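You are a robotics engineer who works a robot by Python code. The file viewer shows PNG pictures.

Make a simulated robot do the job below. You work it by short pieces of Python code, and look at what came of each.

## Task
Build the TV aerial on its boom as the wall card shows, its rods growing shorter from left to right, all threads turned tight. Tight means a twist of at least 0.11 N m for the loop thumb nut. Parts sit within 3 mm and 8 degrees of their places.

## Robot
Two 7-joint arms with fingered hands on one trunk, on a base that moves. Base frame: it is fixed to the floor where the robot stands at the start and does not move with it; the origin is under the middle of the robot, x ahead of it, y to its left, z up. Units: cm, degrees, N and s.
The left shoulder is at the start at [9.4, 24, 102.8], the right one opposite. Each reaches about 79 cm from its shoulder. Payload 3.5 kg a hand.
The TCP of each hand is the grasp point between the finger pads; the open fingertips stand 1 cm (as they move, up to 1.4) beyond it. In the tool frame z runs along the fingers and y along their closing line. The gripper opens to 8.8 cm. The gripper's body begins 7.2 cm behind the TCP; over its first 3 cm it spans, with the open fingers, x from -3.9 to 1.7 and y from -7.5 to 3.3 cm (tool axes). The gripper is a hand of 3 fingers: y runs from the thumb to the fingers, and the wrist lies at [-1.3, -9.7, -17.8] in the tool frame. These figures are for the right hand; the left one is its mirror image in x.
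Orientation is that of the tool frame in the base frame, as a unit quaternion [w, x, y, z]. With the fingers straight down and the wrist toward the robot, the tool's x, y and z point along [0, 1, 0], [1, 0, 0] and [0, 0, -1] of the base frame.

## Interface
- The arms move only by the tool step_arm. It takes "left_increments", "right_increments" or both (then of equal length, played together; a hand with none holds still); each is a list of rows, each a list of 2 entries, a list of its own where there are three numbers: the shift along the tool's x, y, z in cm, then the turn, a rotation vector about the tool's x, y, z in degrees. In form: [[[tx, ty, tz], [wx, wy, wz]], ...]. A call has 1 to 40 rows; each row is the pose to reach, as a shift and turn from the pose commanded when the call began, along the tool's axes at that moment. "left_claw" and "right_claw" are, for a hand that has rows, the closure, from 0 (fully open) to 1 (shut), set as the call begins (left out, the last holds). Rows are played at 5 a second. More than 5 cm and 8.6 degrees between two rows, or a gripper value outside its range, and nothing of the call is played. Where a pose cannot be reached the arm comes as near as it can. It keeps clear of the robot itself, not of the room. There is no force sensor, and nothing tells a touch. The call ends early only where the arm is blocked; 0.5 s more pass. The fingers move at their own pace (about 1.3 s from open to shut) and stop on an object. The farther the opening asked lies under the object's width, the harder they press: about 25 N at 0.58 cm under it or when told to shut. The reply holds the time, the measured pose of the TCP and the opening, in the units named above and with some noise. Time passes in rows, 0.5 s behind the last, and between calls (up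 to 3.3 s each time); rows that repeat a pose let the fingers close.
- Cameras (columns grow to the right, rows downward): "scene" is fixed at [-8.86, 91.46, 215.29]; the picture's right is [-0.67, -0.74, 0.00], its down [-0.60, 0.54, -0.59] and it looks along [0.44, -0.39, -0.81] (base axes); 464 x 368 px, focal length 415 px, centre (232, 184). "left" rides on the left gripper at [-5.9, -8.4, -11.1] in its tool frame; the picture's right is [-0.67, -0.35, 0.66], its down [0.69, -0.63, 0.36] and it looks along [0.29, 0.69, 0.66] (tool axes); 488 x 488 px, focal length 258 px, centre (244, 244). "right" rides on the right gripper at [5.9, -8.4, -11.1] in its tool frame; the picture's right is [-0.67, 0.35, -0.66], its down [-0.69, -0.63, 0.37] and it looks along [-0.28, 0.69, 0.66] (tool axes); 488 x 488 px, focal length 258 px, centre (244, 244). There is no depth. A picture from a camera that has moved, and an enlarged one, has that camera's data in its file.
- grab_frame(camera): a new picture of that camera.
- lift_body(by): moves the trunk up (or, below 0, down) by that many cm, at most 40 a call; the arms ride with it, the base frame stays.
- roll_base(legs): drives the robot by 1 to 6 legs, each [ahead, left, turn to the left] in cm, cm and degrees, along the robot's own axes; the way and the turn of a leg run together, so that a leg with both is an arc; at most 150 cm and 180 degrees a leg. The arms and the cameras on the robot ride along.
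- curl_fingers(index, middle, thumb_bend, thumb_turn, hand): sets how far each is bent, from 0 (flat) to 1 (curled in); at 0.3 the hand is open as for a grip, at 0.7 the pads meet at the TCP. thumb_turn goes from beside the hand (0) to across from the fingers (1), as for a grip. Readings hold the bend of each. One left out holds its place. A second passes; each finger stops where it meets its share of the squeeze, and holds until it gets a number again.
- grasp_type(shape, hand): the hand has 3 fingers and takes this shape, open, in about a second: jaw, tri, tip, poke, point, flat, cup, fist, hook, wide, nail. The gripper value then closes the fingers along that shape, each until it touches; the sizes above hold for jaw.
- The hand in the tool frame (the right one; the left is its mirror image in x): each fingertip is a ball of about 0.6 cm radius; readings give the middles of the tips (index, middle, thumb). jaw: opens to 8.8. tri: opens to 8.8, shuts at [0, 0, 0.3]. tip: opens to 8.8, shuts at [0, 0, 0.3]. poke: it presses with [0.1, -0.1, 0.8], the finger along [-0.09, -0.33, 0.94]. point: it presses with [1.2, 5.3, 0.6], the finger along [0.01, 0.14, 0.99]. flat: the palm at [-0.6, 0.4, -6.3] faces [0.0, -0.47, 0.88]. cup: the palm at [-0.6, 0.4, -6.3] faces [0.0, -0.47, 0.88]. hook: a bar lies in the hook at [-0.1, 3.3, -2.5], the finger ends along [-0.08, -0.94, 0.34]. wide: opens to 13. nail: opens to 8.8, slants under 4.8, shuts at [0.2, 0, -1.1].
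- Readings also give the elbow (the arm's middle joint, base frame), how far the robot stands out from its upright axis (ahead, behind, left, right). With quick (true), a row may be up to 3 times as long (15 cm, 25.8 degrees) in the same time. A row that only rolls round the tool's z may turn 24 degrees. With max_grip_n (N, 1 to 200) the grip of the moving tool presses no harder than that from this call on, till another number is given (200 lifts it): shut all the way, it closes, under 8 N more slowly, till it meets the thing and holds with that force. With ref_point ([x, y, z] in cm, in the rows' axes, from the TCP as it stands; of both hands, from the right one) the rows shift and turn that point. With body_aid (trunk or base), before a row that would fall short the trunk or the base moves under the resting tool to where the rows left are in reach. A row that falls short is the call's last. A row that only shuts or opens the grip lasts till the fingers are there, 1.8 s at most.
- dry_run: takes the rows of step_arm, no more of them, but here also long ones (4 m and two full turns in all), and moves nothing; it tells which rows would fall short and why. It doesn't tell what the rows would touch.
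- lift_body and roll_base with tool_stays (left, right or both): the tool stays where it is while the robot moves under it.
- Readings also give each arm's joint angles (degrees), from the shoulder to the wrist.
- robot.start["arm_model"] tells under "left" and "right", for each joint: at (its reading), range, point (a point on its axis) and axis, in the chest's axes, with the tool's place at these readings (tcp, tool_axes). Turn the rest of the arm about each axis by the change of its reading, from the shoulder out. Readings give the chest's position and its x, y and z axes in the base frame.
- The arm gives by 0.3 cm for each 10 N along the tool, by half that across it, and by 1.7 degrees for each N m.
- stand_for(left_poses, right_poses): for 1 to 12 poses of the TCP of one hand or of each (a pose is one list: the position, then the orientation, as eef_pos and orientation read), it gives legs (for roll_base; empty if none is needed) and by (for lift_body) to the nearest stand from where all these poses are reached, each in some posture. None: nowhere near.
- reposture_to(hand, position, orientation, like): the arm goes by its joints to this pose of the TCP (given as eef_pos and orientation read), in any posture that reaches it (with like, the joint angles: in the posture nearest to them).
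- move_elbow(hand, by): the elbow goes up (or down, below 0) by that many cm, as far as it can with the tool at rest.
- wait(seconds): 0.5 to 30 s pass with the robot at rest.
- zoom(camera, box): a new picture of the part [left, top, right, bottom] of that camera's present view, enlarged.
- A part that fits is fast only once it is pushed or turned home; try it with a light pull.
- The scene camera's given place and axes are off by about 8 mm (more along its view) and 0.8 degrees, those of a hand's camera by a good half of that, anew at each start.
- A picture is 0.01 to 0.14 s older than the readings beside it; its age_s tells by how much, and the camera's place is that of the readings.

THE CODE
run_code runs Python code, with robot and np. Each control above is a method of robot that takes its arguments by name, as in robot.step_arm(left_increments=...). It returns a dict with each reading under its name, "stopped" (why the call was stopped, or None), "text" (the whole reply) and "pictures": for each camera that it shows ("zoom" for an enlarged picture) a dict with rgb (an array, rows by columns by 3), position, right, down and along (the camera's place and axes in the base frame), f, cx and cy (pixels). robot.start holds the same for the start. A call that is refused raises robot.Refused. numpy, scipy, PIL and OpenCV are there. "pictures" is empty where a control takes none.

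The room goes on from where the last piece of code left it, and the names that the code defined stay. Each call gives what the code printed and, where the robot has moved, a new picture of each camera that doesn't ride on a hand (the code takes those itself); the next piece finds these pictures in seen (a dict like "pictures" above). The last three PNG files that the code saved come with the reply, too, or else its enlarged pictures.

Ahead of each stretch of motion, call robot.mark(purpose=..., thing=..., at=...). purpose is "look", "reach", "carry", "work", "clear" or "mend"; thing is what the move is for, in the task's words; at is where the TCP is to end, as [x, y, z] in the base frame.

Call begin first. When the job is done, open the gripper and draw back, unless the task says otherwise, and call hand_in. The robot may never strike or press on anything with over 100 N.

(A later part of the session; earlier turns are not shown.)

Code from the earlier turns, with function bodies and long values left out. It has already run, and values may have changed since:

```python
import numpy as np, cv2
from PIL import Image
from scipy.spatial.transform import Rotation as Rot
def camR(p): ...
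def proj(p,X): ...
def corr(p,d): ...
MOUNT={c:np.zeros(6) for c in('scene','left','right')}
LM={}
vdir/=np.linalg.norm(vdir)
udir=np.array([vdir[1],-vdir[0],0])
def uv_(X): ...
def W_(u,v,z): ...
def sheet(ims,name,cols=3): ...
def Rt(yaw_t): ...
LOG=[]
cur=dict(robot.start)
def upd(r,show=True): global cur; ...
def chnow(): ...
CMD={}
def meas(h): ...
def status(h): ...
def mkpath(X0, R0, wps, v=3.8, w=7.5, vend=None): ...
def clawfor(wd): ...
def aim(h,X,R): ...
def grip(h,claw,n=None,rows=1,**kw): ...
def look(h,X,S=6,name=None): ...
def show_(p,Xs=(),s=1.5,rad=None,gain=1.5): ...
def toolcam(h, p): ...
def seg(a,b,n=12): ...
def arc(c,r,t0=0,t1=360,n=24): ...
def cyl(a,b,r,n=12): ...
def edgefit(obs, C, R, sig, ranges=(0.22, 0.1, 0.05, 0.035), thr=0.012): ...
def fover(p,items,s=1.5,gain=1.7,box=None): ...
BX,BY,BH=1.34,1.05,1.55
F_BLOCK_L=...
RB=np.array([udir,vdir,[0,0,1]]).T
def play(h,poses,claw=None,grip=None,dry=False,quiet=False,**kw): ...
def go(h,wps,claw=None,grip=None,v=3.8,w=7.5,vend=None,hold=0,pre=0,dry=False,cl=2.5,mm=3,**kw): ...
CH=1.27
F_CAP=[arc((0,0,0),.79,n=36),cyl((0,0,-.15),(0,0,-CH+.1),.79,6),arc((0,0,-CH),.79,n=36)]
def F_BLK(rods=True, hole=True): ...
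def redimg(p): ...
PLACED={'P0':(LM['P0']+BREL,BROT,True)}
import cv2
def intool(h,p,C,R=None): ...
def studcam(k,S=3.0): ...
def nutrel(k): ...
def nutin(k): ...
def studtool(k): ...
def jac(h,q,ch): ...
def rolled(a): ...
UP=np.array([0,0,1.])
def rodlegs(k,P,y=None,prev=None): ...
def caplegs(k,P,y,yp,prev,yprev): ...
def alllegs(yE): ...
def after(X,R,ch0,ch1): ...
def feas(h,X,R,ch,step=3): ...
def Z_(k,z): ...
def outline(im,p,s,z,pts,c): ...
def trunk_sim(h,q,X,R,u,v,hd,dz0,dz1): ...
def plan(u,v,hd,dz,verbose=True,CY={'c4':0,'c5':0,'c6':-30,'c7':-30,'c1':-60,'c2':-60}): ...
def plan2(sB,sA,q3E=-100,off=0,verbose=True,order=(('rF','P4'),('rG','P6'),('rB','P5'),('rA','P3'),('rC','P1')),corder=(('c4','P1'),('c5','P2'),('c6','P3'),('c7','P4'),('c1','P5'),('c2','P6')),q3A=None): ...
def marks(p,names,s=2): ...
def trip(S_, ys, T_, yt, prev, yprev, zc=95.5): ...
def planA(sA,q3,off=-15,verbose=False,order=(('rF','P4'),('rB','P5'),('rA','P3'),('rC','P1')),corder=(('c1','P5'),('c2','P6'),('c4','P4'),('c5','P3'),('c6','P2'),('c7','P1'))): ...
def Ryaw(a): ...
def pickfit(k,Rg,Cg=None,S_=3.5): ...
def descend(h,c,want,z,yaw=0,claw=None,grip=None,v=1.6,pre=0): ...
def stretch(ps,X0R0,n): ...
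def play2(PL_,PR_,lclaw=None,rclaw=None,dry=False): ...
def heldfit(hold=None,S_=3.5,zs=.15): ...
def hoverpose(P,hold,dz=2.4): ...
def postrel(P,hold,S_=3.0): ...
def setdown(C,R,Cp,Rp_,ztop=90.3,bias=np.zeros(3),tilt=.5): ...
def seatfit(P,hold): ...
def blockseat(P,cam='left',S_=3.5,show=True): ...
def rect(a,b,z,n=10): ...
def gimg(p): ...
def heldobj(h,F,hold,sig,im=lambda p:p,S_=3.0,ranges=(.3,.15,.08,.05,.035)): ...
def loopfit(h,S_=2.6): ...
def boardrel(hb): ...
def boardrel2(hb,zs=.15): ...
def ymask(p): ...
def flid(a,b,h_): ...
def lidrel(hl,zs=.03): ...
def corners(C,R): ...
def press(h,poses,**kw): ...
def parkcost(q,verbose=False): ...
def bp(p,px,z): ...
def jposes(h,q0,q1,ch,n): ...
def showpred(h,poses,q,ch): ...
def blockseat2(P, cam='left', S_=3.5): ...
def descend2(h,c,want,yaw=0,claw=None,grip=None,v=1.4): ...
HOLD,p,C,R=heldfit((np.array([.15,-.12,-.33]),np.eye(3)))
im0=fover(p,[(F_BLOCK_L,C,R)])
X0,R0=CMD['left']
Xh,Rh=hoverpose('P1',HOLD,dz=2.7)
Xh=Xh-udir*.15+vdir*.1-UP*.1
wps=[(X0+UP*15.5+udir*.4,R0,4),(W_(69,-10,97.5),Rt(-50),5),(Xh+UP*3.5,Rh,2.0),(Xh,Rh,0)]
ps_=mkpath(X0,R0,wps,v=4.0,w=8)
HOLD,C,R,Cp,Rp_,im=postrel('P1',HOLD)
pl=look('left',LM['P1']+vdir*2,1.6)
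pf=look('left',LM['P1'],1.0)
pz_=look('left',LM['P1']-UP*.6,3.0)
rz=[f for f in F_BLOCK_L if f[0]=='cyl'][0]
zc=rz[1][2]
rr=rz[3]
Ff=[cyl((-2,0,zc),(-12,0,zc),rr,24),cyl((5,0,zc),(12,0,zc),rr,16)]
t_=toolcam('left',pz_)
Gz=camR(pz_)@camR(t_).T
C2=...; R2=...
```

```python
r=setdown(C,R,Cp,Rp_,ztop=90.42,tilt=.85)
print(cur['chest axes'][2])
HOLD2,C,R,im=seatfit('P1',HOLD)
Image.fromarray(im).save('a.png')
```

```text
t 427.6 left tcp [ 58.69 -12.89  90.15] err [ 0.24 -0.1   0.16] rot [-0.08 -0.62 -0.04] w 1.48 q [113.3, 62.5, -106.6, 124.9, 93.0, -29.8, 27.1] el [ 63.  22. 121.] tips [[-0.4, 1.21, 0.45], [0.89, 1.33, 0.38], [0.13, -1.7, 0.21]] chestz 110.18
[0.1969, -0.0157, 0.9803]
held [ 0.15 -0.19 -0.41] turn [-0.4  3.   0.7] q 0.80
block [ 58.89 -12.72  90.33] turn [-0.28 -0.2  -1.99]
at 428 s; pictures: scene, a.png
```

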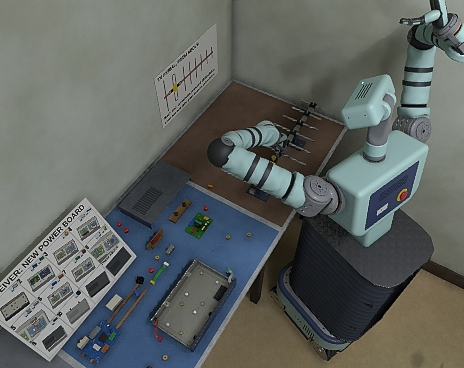

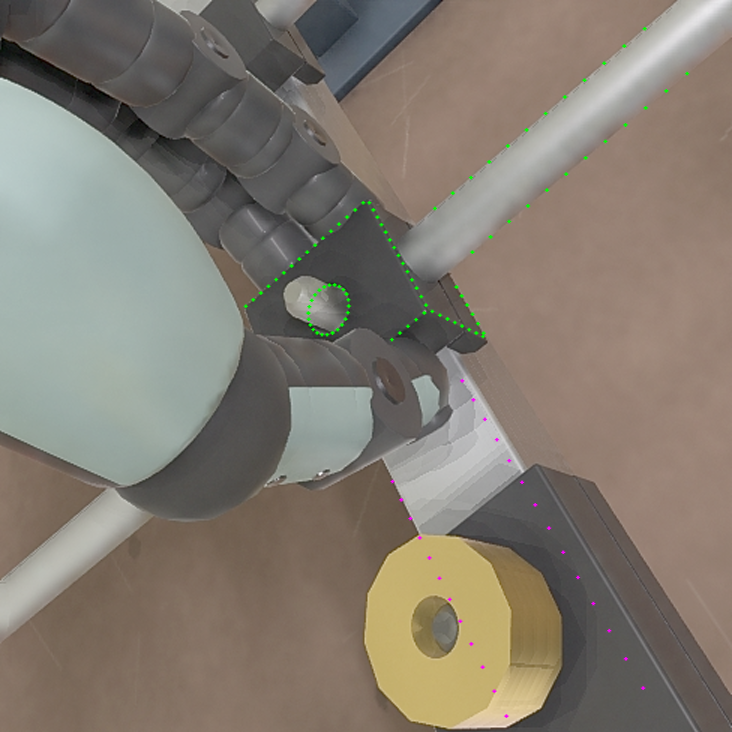

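```python
robot.mark(purpose='clear',thing='rod on the second post',at=[float(v) for v in Z_('P1',95)])
r=grip('left',clawfor(2.9))
C,R,im0=blockseat2('P1'); PLACED['P1']=(C,R,False)
Image.fromarray(im0).save('a.png')
n=0
for l in LOG:
    if 'right_fingertips' in l and l['time_s']<110:
        X=uv_(np.array(l['right_eef_pos'])); print(l['time_s'],l['right_shape'],X.round(2),l['right_gripper_width'],l['right_fingertips'],l['chest axes'][2][0])
```

```text
t 428.8 left tcp [ 58.7  -12.9   90.17] err [ 0.25 -0.11  0.18] rot [-0.23 -0.41 -0.04] w 2.89 q [113.3, 62.6, -106.6, 125.0, 93.0, -29.8, 27.1] el [ 63.  22. 121.] tips [[-0.45, 2.12, 0.35], [0.89, 2.01, 0.32], [0.02, -2.19, 0.18]] chestz 110.18
P1 block [ 58.8  -12.67  90.26] turn [ 0.   0.2 -1.2] q 0.64 tip over block [0.01 0.02 1.04] q 0.92
2.5 jaw [ 37.57 -15.32 132.82] 8.76 [[0.49, 4.94, 0.21], [-0.9, 4.98, 0.31], [0.05, -4.99, 0.09]] 0.08
4.7 jaw [ 56.9   -7.98 133.03] 8.76 [[0.49, 4.94, 0.21], [-0.9, 4.98, 0.31], [0.05, -4.99, 0.09]] 0.0804
7.2 jaw [ 56.77  -8.02 132.99] 8.76 [[0.49, 4.94, 0.21], [-0.9, 4.98, 0.31], [0.05, -4.99, 0.09]] 0.0797
11.2 jaw [ 62.   -11.16 107.92] 8.75 [[0.49, 4.94, 0.21], [-0.9, 4.98, 0.31], [0.05, -4.99, 0.09]] 0.0807
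12.7 jaw [ 62.   -11.16 107.92] 8.75 [[0.49, 4.94, 0.21], [-0.9, 4.98, 0.31], [0.05, -4.99, 0.09]] 0.0807
14.1 jaw [ 62.   -11.16 107.92] 8.75 [[0.49, 4.94, 0.21], [-0.9, 4.98, 0.31], [0.05, -4.99, 0.09]] 0.0807
15.8 jaw [ 62.   -11.16 107.92] 8.75 [[0.49, 4.94, 0.21], [-0.9, 4.98, 0.31], [0.05, -4.99, 0.09]] 0.0806
17.7 jaw [ 61.97 -11.05 107.91] 8.75 [[0.49, 4.94, 0.21], [-0.9, 4.98, 0.31], [0.05, -4.99, 0.09]] 0.081
19.0 jaw [ 61.95 -11.04 107.92] 8.75 [[0.49, 4.94, 0.21], [-0.9, 4.98, 0.31], [0.05, -4.99, 0.09]] 0.0808
20.4 jaw [ 61.97 -11.04 107.91] 8.75 [[0.49, 4.94, 0.21], [-0.9, 4.98, 0.31], [0.05, -4.99, 0.09]] 0.081
23.2 jaw [ 61.97 -11.04 107.91] 8.75 [[0.49, 4.94, 0.21], [-0.9, 4.98, 0.31], [0.05, -4.99, 0.09]] 0.0801
24.5 jaw [ 61.98 -11.1  107.9 ] 8.75 [[0.49, 4.94, 0.21], [-0.9, 4.98, 0.31], [0.05, -4.99, 0.09]] 0.0802
27.8 jaw [ 61.99 -11.02 107.9 ] 8.75 [[0.49, 4.94, 0.21], [-0.9, 4.98, 0.31], [0.05, -4.99, 0.09]] 0.0797
29.9 jaw [ 62.55  16.84 107.99] 8.75 [[0.49, 4.94, 0.21], [-0.9, 4.98, 0.31], [0.05, -4.99, 0.09]] 0.0564
34.9 jaw [ 78.78 -44.55  91.48] 2.94 [[0.49, 2.03, 0.21], [-0.97, 1.98, 0.28], [0.07, -2.12, 0.25]] 0.0576
36.7 jaw [ 79.85 -47.94  81.22] 2.93 [[0.49, 2.03, 0.21], [-0.97, 1.98, 0.28], [0.07, -2.12, 0.25]] 0.0571
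37.3 jaw [ 79.91 -48.06  81.12] 2.18 [[0.35, 1.9, 0.33], [-0.89, 1.36, 0.38], [-0.01, -1.51, 0.19]] 0.0567
38.0 jaw [ 79.96 -47.97  81.3 ] 1.36 [[0.49, 1.48, 0.47], [-0.99, 1.14, 0.29], [0.09, -1.45, 0.28]] 0.0568
39.1 jaw [ 79.9  -47.91  81.25] 0.95 [[0.56, 0.29, 0.2], [-0.98, 1.15, 0.3], [0.0, -1.1, 0.19]] 0.0577
40.6 jaw [ 79.91 -47.91  81.24] 2.83 [[0.52, 2.01, 0.28], [-1.07, 1.99, 0.28], [-0.02, -2.01, 0.29]] 0.0577
41.1 jaw [ 79.59 -47.95  81.4 ] 2.82 [[0.52, 2.01, 0.28], [-1.07, 1.99, 0.28], [-0.02, -2.01, 0.29]] 0.0576
42.6 jaw [ 79.58 -47.93  81.44] 0.95 [[0.5, 0.79, 0.31], [-0.83, 1.31, 0.28], [0.07, -1.02, 0.26]] 0.0577
48.5 jaw [58.45  6.52 92.93] 0.94 [[0.49, 0.91, 0.33], [-0.83, 1.31, 0.28], [0.11, -1.12, 0.3]] 0.0561
50.0 jaw [58.33  6.48 91.32] 0.94 [[0.49, 0.91, 0.33], [-0.83, 1.31, 0.28], [0.11, -1.12, 0.3]] 0.0561
50.7 jaw [58.33  6.48 90.91] 0.91 [[0.41, 0.77, 0.21], [-0.85, 1.19, 0.31], [0.11, -1.12, 0.3]] 0.0556
51.7 jaw [58.35  6.41 91.5 ] 1.76 [[0.46, 1.56, 0.32], [-0.89, 1.7, 0.3], [-0.01, -1.61, 0.29]] 0.056
53.0 jaw [58.34  6.36 91.49] 0.4 [[0.53, -0.16, 0.11], [-0.97, 1.32, 0.32], [0.29, -0.44, 0.21]] 0.0559
53.9 jaw [58.26  6.37 91.06] 0.24 [[0.42, -0.16, -0.06], [-1.01, 1.24, 0.35], [0.11, -0.38, 0.08]] 0.0552
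56.3 jaw [58.78  6.29 93.11] 2.21 [[0.49, 1.69, 0.35], [-1.04, 1.76, 0.42], [-0.01, -1.79, 0.27]] 0.0569
57.6 jaw [58.76  6.32 93.1 ] 0.02 [[0.45, 0.35, 0.3], [-0.84, 0.19, 0.24], [0.06, -0.39, 0.21]] 0.0568
59.1 jaw [58.62  6.49 92.32] 0.02 [[0.49, 0.33, 0.3], [-0.91, -0.11, 0.24], [-0.04, -0.29, 0.22]] 0.0553
60.0 jaw [58.93  6.31 92.82] 0.02 [[0.59, 0.28, 0.28], [-0.93, 0.1, 0.32], [-0.1, -0.23, 0.17]] 0.0571
62.1 jaw [58.7   6.43 91.43] 2.42 [[0.47, 1.92, 0.3], [-0.92, 1.82, 0.3], [-0.04, -1.87, 0.3]] 0.0573
63.0 jaw [58.68  6.42 91.45] 1.3 [[0.55, 1.09, 0.25], [-0.86, 1.36, 0.36], [0.0, -1.21, 0.21]] 0.0572
64.0 jaw [58.69  6.46 91.94] 1.25 [[0.46, 1.07, 0.25], [-0.89, 1.18, 0.3], [0.06, -0.98, 0.17]] 0.057
69.0 jaw [ 95.59 -33.24  87.61] 4.64 [[0.49, 2.85, 0.36], [-0.88, 2.87, 0.37], [-0.03, -2.97, 0.18]] 0.0587
70.5 jaw [ 95.68 -33.54  82.82] 4.64 [[0.49, 2.85, 0.36], [-0.88, 2.87, 0.37], [-0.03, -2.97, 0.18]] 0.0588
71.6 jaw [ 95.68 -33.53  82.82] 3.04 [[0.49, 2.07, 0.4], [-0.9, 2.14, 0.27], [0.02, -2.22, 0.21]] 0.0588
76.6 jaw [58.76 -2.65 94.55] 2.9 [[0.51, 1.98, 0.25], [-0.9, 2.14, 0.27], [0.02, -2.22, 0.21]] 0.0579
77.9 jaw [58.71 -2.88 92.78] 2.9 [[0.51, 1.98, 0.25], [-0.9, 2.14, 0.27], [0.02, -2.22, 0.21]] 0.0579
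78.9 jaw [58.84 -2.84 91.27] 2.9 [[0.51, 1.98, 0.25], [-0.9, 2.14, 0.27], [0.02, -2.22, 0.21]] 0.0578
81.4 jaw [60.27 -1.43 98.19] 4.47 [[0.48, 2.85, 0.43], [-0.84, 2.92, 0.25], [0.03, -3.07, 0.19]] 0.0569
83.7 jaw [ 41.79 -14.89  98.2 ] 4.47 [[0.48, 2.85, 0.43], [-0.84, 2.92, 0.25], [0.03, -3.07, 0.19]] 0.0799
84.6 tip [ 41.77 -14.77  98.25] 8.2 [[0.12, 4.87, 0.2], [-0.75, -0.35, -3.62], [-0.05, -4.92, 0.15]] 0.0793
87.3 tip [46.54 -8.63 93.6 ] 8.21 [[0.01, 4.92, 0.18], [-0.77, -0.31, -3.89], [0.04, -5.02, 0.05]] 0.0786
89.0 tip [46.43 -7.94 81.38] 3.04 [[0.04, 2.13, 0.24], [-0.77, -0.31, -3.89], [-0.06, -2.05, 0.33]] 0.0785
90.3 tip [46.44 -7.96 81.38] 1.39 [[0.06, 1.17, 0.33], [-0.85, -0.28, -4.21], [-0.03, -1.23, 0.24]] 0.0785
95.1 tip [58.84  2.78 93.03] 1.31 [[0.06, 1.17, 0.33], [-0.74, -0.25, -4.84], [0.2, -1.07, 0.24]] 0.0803
96.2 tip [59.16  2.23 92.23] 1.31 [[0.06, 1.17, 0.33], [-0.74, -0.25, -4.84], [0.2, -1.07, 0.24]] 0.0803
96.9 tip [59.1   2.39 91.9 ] 1.31 [[0.06, 1.17, 0.33], [-0.74, -0.25, -4.84], [0.2, -1.07, 0.24]] 0.0805
99.9 tip [59.03  2.49 91.67] 1.34 [[0.15, 1.11, 0.31], [-0.74, -0.25, -4.84], [-0.05, -1.17, 0.15]] 0.0795
101.1 tip [58.92  2.35 91.47] 1.34 [[0.15, 1.11, 0.31], [-0.74, -0.25, -4.84], [0.13, -1.28, 0.15]] 0.0796
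105.4 tip [59.07  2.43 91.62] 2.81 [[0.0, 1.98, 0.34], [-0.68, -0.2, -4.05], [-0.02, -1.99, 0.31]] 0.0804
109.8 tip [58.88  2.36 91.56] 1.39 [[0.07, 1.21, 0.32], [-0.64, -0.14, -4.92], [0.02, -1.19, 0.16]] 0.079
at 429 s; pictures: scene, a.png
```

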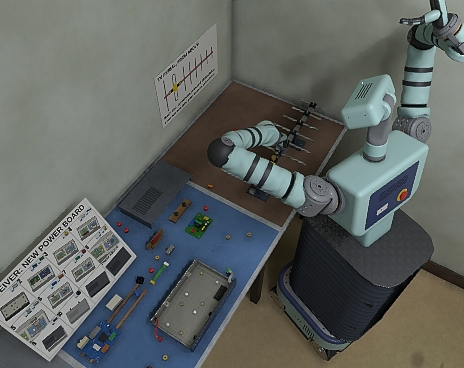

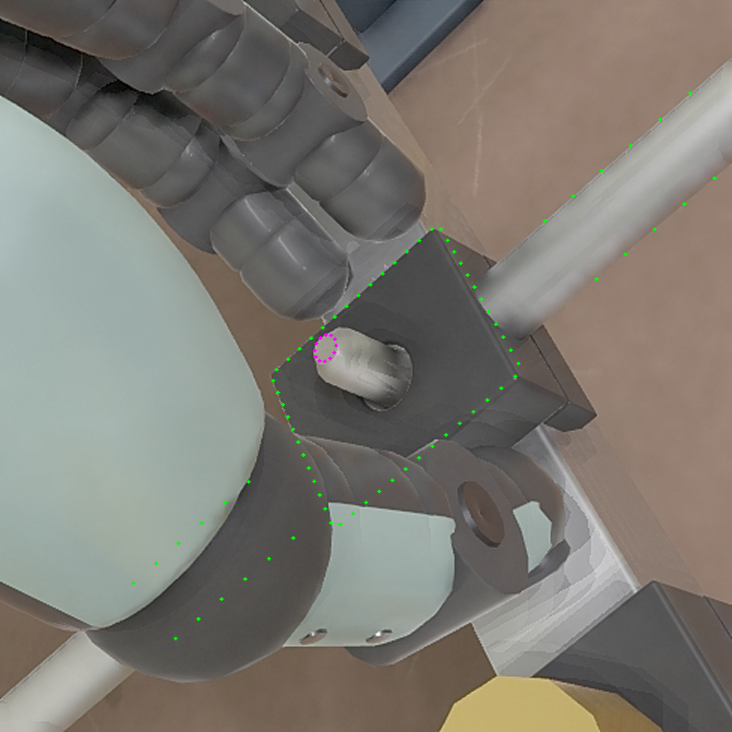

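```python
def sphere_outline(t,c,r,n=48):
    d=c-t['position']; L=np.linalg.norm(d); d=d/L; a=np.cross(d,[0,0,1.]); a/=np.linalg.norm(a); b=np.cross(d,a)
    th=np.linspace(0,2*np.pi,n,endpoint=False); rr=r*np.sqrt(1-(r/L)**2); return c-d*r*r/L+rr*(np.cos(th)[:,None]*a+np.sin(th)[:,None]*b)
Xm,Rm=meas('left'); p=look('left',Xm+Rm@np.array([0,1.2,.3]),5); t_=toolcam('left',p); im=show_(p,s=2.0,gain=1.9)
for c_,col in zip(([-0.48,2.07,0.33],[0.9,2.08,0.33]),((0,255,0),(255,0,255))):
    for q in proj(t_,sphere_outline(t_,np.array(c_),.6))*2-.5: cv2.circle(im,(int(q[0]*16),int(q[1]*16)),20,col,-1,cv2.LINE_AA,4)
Image.fromarray(im).save('a.png')
for l in LOG:
    if 'right_fingertips' in l and 325<l['time_s']<348:
        X=uv_(np.array(l['right_eef_pos'])); print(l['time_s'],l['right_shape'],X.round(2),l['right_gripper_width'],l['chest axes'][2])
```

```text
325.6 tip [59.13 -2.87 91.86] 0.99 [0.0773, 0.017, 0.9969]
326.4 tip [59.07 -2.91 91.81] 1.49 [0.078, 0.0171, 0.9968]
330.4 tip [ 73.45 -40.64  85.4 ] 1.86 [0.0789, 0.0164, 0.9967]
331.3 jaw [ 73.46 -40.61  85.41] 8.39 [0.0789, 0.0164, 0.9967]
332.8 jaw [ 73.29 -40.48  81.5 ] 6.22 [0.0789, 0.0165, 0.9967]
334.1 jaw [ 73.28 -40.5   81.52] 4.57 [0.0789, 0.0165, 0.9967]
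338.6 jaw [58.92 -2.96 94.04] 4.07 [0.0793, 0.0176, 0.9967]
339.7 jaw [59.3  -2.86 92.73] 4.07 [0.0793, 0.0175, 0.9967]
340.4 jaw [59.27 -2.97 92.6 ] 3.86 [0.0786, 0.0175, 0.9968]
341.1 jaw [59.36 -2.93 92.45] 3.87 [0.0771, 0.0174, 0.9969]
342.4 jaw [59.28 -2.86 92.9 ] 4.31 [0.0788, 0.0178, 0.9967]
343.3 jaw [59.2  -3.02 93.67] 3.72 [0.0792, 0.0175, 0.9967]
344.1 jaw [59.21 -2.85 92.86] 3.74 [0.0788, 0.0177, 0.9967]
344.8 jaw [59.33 -2.82 92.65] 3.72 [0.0778, 0.0175, 0.9968]
345.5 jaw [59.34 -2.81 92.31] 3.69 [0.0755, 0.0169, 0.997]
346.8 jaw [59.38 -2.87 92.63] 4.06 [0.0795, 0.0177, 0.9967]
at 429 s; pictures: a.png
```

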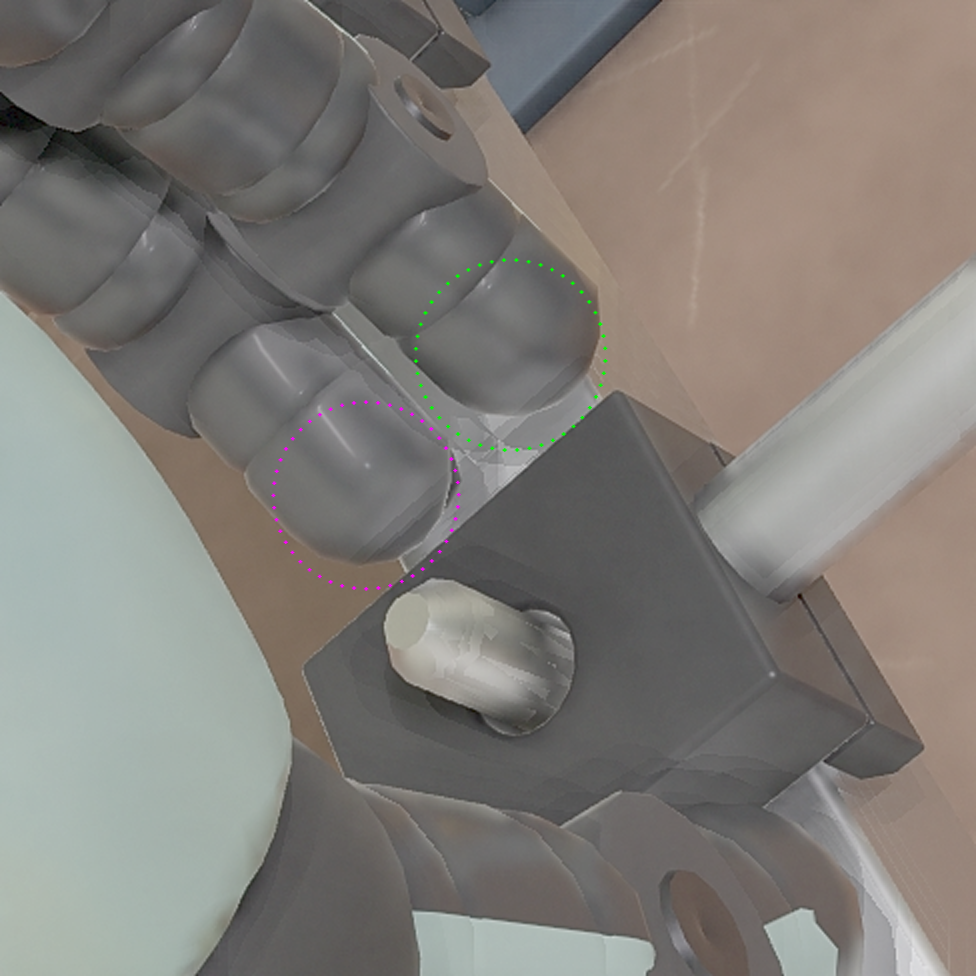

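```python
CY={'c1':-40,'c2':-40}
X0,R0=CMD['left']; Xh,Rh=aim('left',Z_('c1',85.2),Rt(CY['c1']))
wps=[(X0+UP*6,R0,3),(W_(79,-14.5,96),Rt(-55),6),(Xh+UP*4,Rh,2.5),(Xh,Rh,0)]
print(go('left',wps,dry=True,v=4.3,w=8))
robot.mark(purpose='reach',thing='red cap',at=[float(v) for v in Z_('c1',81.55)])
r=go('left',wps,v=4.3,w=8)
r=upd(robot.grasp_type(shape='tip',hand='left'),False); status('left')
def capfit(k,S_=4.5,Cg=None):
    Cg=Z_(k,81.55) if Cg is None else Cg
    p=look('left',Cg-UP*.5,S_)
    C,R,x,q_=edgefit([(redimg(p),F_CAP)],Cg,RB,[.4,.4,.01,.01,.01,.01],ranges=(.6,.35,.2,.1,.05,.035))
    c=intool('left',p,C); print(k,uv_(C),'q %.2f'%q_,'in tool',c); return C,c,p,fover(p,[(F_CAP,C,R)])
C,c,p,im=capfit('c1')
pl=look('left',LM['c1'],1.0)
sheet([im,show_(pl,s=1.5)],'a.png',2)
```

```text
(11, 'pred q [107, 43, -116, 69, 100, -31, 47] m19 cl13.7 dq10 el[ 65.  13. 116.]', 'every row is in reach')
t 432.1 left tcp [ 86.89 -15.06  85.21] err [ 0.09 -0.19 -0.04] rot [ 0.14 -0.48 -0.13] w 2.93 q [106.7, 42.3, -116.0, 68.6, 100.7, -30.5, 46.3] el [ 65.  13. 116.] tips [[-0.52, 2.01, 0.39], [0.89, 2.01, 0.32], [0.02, -2.19, 0.18]] chestz 110.81
t 433.0 left tcp [ 86.92 -15.07  85.2 ] err [ 0.11 -0.2  -0.05] rot [ 0.14 -0.48 -0.13] w 7.79 q [106.7, 42.3, -116.0, 68.7, 100.5, -30.4, 46.5] el [ 65.  13. 117.] tips [[0.0, 4.9, 0.22], [0.73, -0.42, -3.73], [-0.03, -5.02, 0.14]] chestz 110.8
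c1 [ 86.8  -15.05  81.55] q 0.81 in tool [-0.11  0.02  3.57]
at 434 s; pictures: scene, a.png
```

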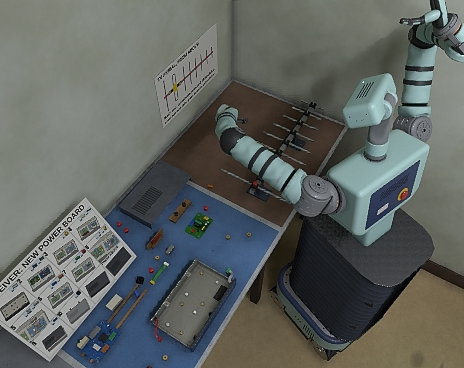

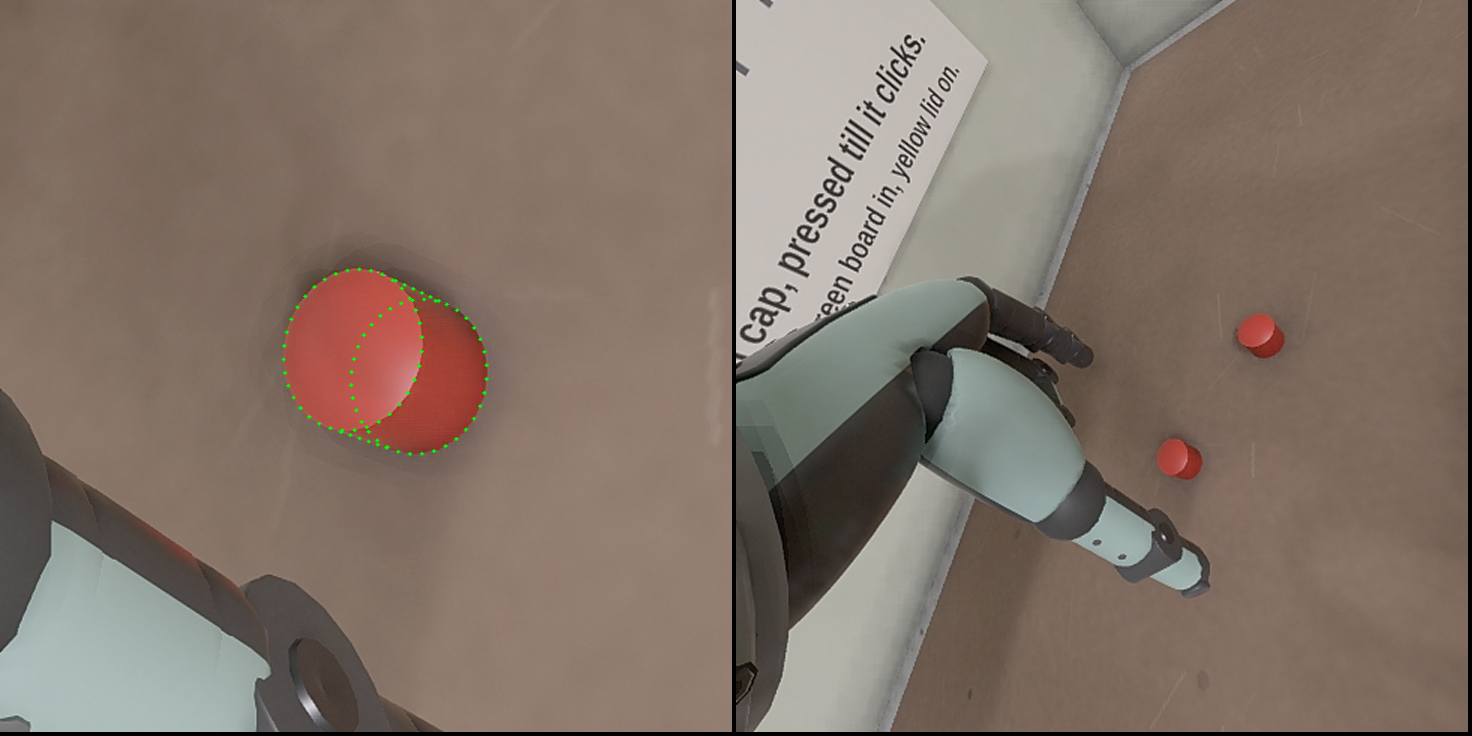

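```python
r=descend2('left',c,(-0.03,-0.03,0.02),0,claw=clawfor(2.8),grip=10,v=1.2)
C,c,p,im=capfit('c1',5.5,C)
t_=toolcam('left',p)
for c_ in (cur['left_fingertips'][0],cur['left_fingertips'][2]):
    for q in proj(t_,sphere_outline(t_,np.array(c_),.6))*1.5-.5: cv2.circle(im,(int(q[0]*16),int(q[1]*16)),16,(255,0,255),-1,cv2.LINE_AA,4)
Image.fromarray(im).save('a.png')
```

```text
t 437.2 left tcp [ 86.92 -15.25  81.58] err [ 0.12 -0.29 -0.12] rot [ 0.14 -0.48 -0.13] w 2.69 q [102.8, 39.5, -116.3, 65.5, 97.0, -27.4, 47.6] el [ 65.  12. 114.] tips [[-0.08, 1.68, 0.28], [0.81, -0.28, -4.04], [0.0, -1.96, 0.17]] chestz 110.8
c1 [ 86.9  -15.13  81.55] q 0.65 in tool [-0.06 -0.08 -0.07]
at 437 s; pictures: scene, a.png
```

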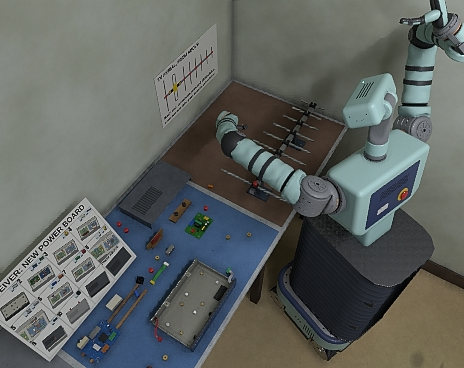

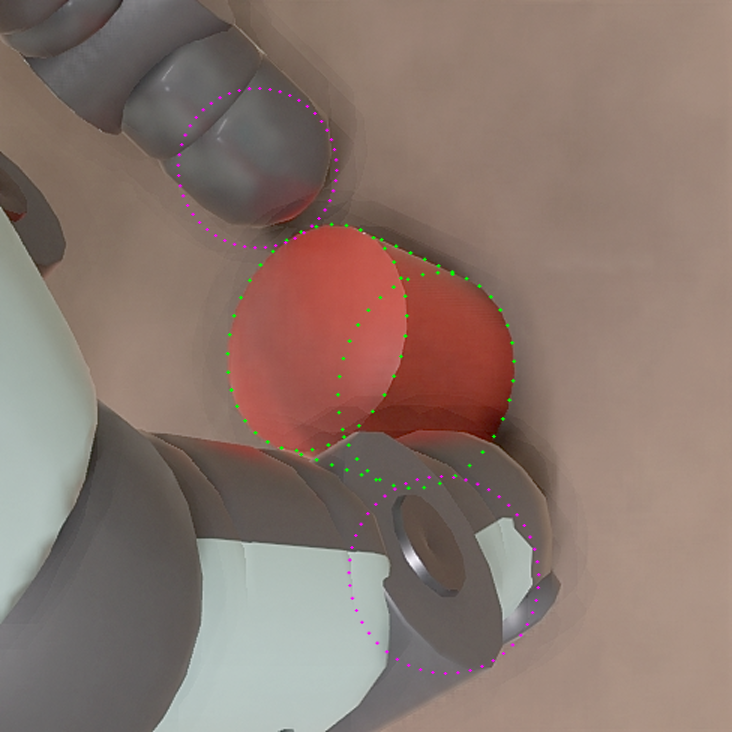

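```python
r=grip('left',1.0,10)
RCAP=np.diag([1.,-1,-1])
HC,p,C,R=heldobj('left',F_CAP,(c,RCAP),[.2,.2,.1,4,4,.01],im=redimg,S_=5.0)
Image.fromarray(fover(p,[(F_CAP,C,R)])).save('a.png')
```

```text
t 438.7 left tcp [ 86.91 -15.25  81.6 ] err [ 0.1 -0.3 -0.1] rot [ 0.14 -0.48 -0.13] w 1.1 q [102.8, 39.5, -116.4, 65.5, 96.9, -27.4, 47.6] el [ 65.  12. 114.] tips [[-0.14, 1.12, 0.29], [0.72, -0.29, -4.35], [0.02, -1.08, 0.26]] chestz 110.8
held [ 0.03 -0.01 -0.11] change [ 0.09 -0.07  0.05  0.79  0.53 -0.  ] q 0.42 up axis [0.02 0.01 1.  ]
at 439 s; pictures: scene, a.png
```

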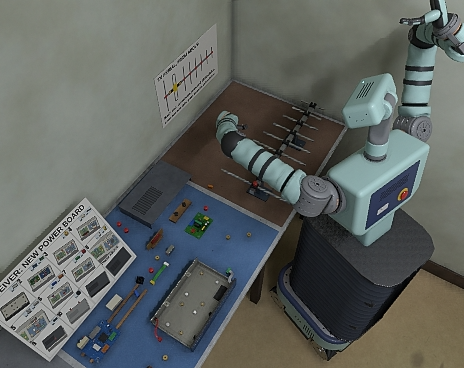

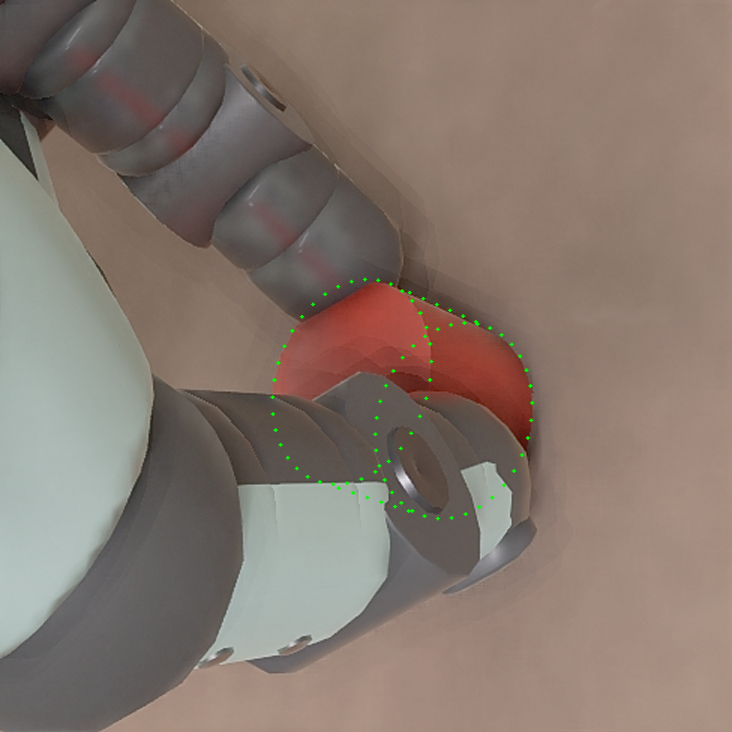

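```python
a_=np.radians(149); sx,sy=.79*np.cos(a_),-.79*np.sin(a_)
F_CAPH=[arc((0,0,0),.79,-48,-12,7),arc((0,0,0),.79,-190,-128,10),arc((0,0,-CH),.79,-205,-150,10),seg((sx,sy,-.15),(sx,sy,-1.15),8)]
def heldcap(hc,sig=(.15,.15,.04,3,3,.01)):
    hc,p,C,R=heldobj('left',F_CAPH,hc,list(sig),im=redimg,S_=5.0,ranges=(.2,.12,.08,.05,.035)); print('   tilt',np.degrees(Rot.from_matrix(hc[1]@RCAP.T).as_rotvec()).round(1)); return hc,p,C,R
HC,p,C,R=heldcap((np.array([0,-.03,-.08]),RCAP)); im0=fover(p,[(F_CAPH,C,R)])
def caphover(P,hc,yaw,extra=(0,0,0)):
    R=Rt(yaw); return aim('left',Z_(P,93.05)-R@hc[0]+W_(*extra),R)
def caprel(P,hc,S_=4.0):
    hc,p,C,R=heldcap((hc[0],RCAP))
    p2=look('left',LM[P]-UP*.1,S_); G_=camR(p2)@camR(p).T; C=p2['position']+G_@(C-p['position']); R=G_@R
    Fb=F_BLK(hole=False)[:4] if False else rect(BX,BY,0,12)
    Fp=[cyl((0,0,.08),(0,0,.55),.3,6)]
    Cb,Rb,x,q_=edgefit([(p2,Fb+Fp+[arc((0,0,0),.365,n=20)])],Z_(P,90.26),RB,[.25,.25,.003,.3,.3,1.5],ranges=(.4,.25,.12,.06,.035))
    Cq,_,x2,q2=edgefit([(p2,Fp)],Cb,RB,[.05,.05,.003,.01,.01,.01],ranges=(.08,.05,.035))
    bot=C-R[:,2]*CH; print(P,'block',uv_(Cb),'q %.2f'%q_,'post-block',uv_(Cq-Cb),'cap bottom - tip',uv_(bot-(Cq+UP*.97)))
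    return hc,C,R,Cq,fover(p2,[(F_CAPH,C,R),(Fb+[arc((0,0,0),.365,n=20)],Cb,Rb),(Fp+[arc((0,0,.98),.14,n=10)],Cq,RB)])
X0,R0=CMD['left']; Xh,Rh=caphover('P5',HC,-70,(-.12,.12,-.2))
wps=[(X0+UP*13,R0,7),(Xh+UP*3.2,Rh,2.5),(Xh,Rh,0)]
print(go('left',wps,dry=True,v=4.0,w=8))
robot.mark(purpose='carry',thing='red cap',at=[float(v) for v in Z_('P5',91.5)])
r=go('left',wps,v=4.0,w=8)
HC,C,R,Cq,im=caprel('P5',HC)
sheet([im0,im],'a.png',2)
```

```text
held [ 0.04  0.01 -0.09] change [ 0.04 -0.04  0.01  0.87 -0.23 -0.  ] q 0.89 up axis [ 0.01 -0.01  1.  ]
   tilt [0.9 0.2 0. ]
(14, 'pred q [124, 14, -106, 76, 102, -39, 57] m31 cl12.8 dq5 el[ 57.  -3. 122.]', 'every row is in reach')
t 442.6 left tcp [ 58.97 -38.79  93.01] err [ 0.34 -0.24  0.2 ] rot [-0.23 -0.21 -0.06] w 0.03 q [125.5, 14.6, -106.5, 75.8, 103.8, -38.4, 56.2] el [ 57.  -2. 122.] tips [[-0.2, 0.35, 0.38], [0.74, -0.19, -4.84], [0.0, -0.16, 0.21]] chestz 110.25
held [ 0.04  0.01 -0.09] change [0. 0. 0. 0. 0. 0.] q 0.00 up axis [-0.    0.01  1.  ]
   tilt [0. 0. 0.]
P5 block [ 58.82 -38.77  90.26] q 0.79 post-block [ 0. -0. -0.] cap bottom - tip [0.23 0.08 0.59]
at 443 s; pictures: scene, a.png
```

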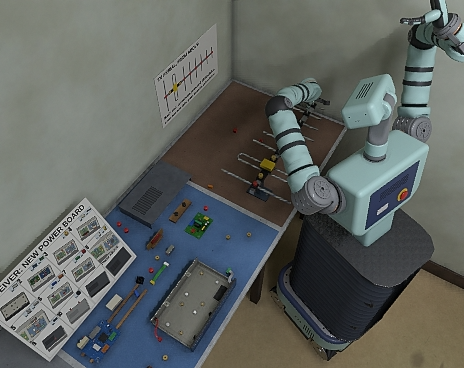

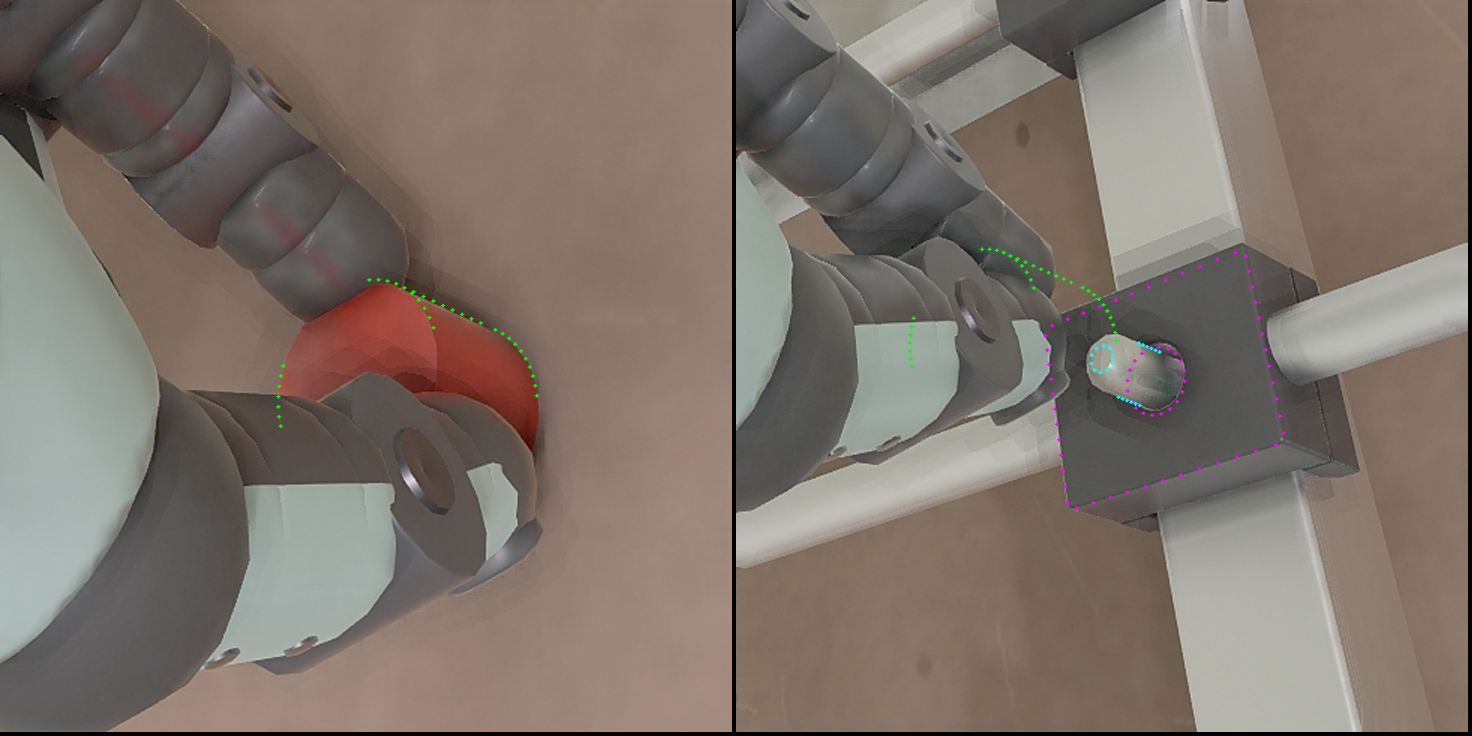

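```python
ps=robot.zoom(camera='scene',box=[180,70,360,220])['pictures']['zoom']; pz=corr(ps,MOUNT['scene'])
pl=corr(robot.grab_frame(camera='left')['pictures']['left'],MOUNT['left'])
pr=robot.grab_frame(camera='right')['pictures']['right']
ps2=robot.grab_frame(camera='scene')['pictures']['scene']
sheet([show_(pz,s=2.2,gain=1.7),show_(pl,s=1.7,gain=1.7)],'a.png',2)
sheet([show_(ps2,s=2.6,gain=1.5)],'b.png',1)
```

```text
at 443 s; pictures: b.png
```

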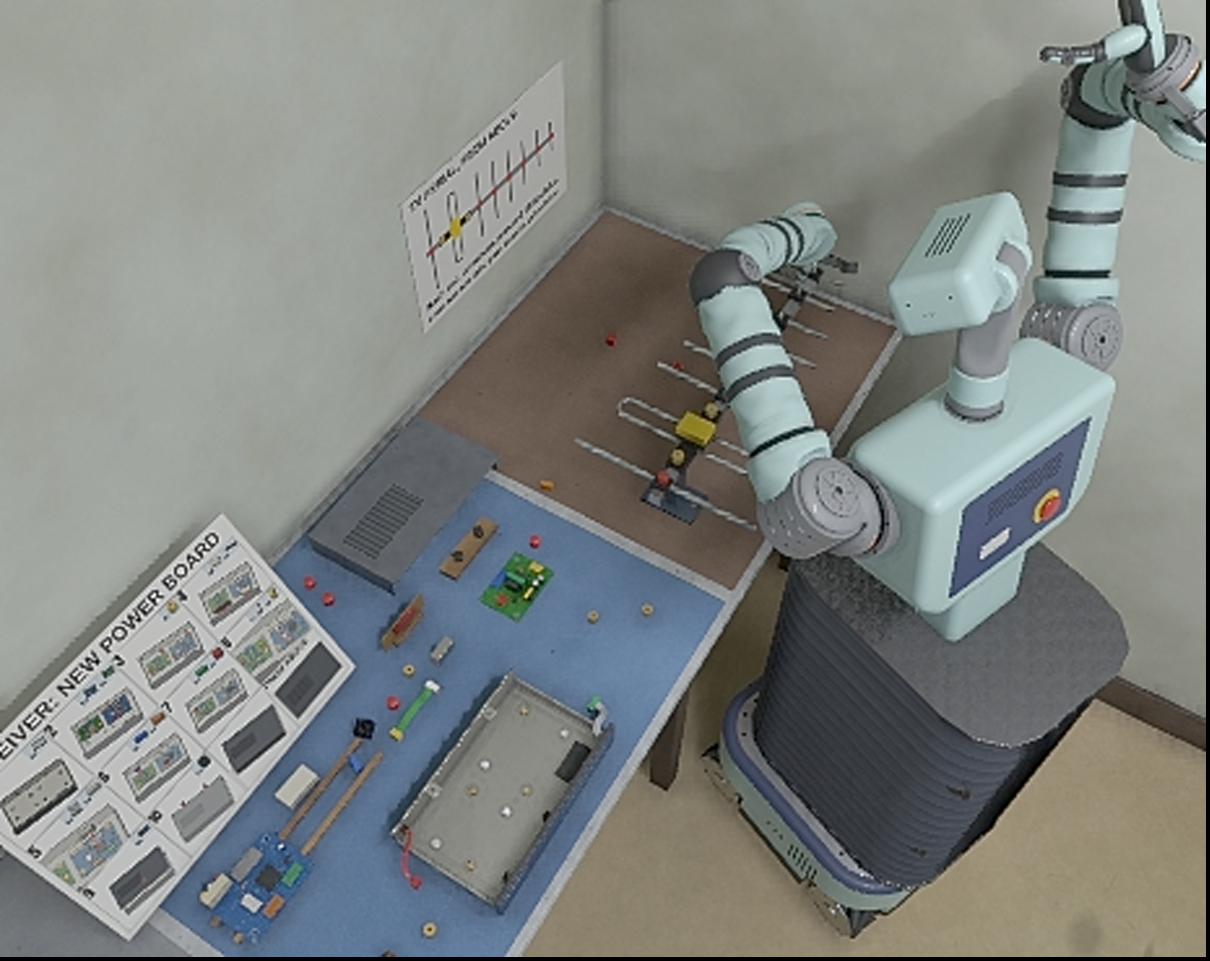

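```python
ps=robot.zoom(camera='scene',box=[215,112,292,173])['pictures']['zoom']; pz=corr(ps,MOUNT['scene'])
sheet([show_(pz,s=2.0,gain=1.7),show_(pl,s=1.7,gain=1.7)],'a.png',2)
S0=corr(ps2,MOUNT['scene'])
print(uv_(bp(S0,(611/2.6,340/2.6),81)),uv_(bp(S0,(678/2.6,367/2.6),81)))
```

```text
[ 84.38 -20.93  81.  ] [ 71.53 -21.49  81.  ]
at 443 s; pictures: a.png
```

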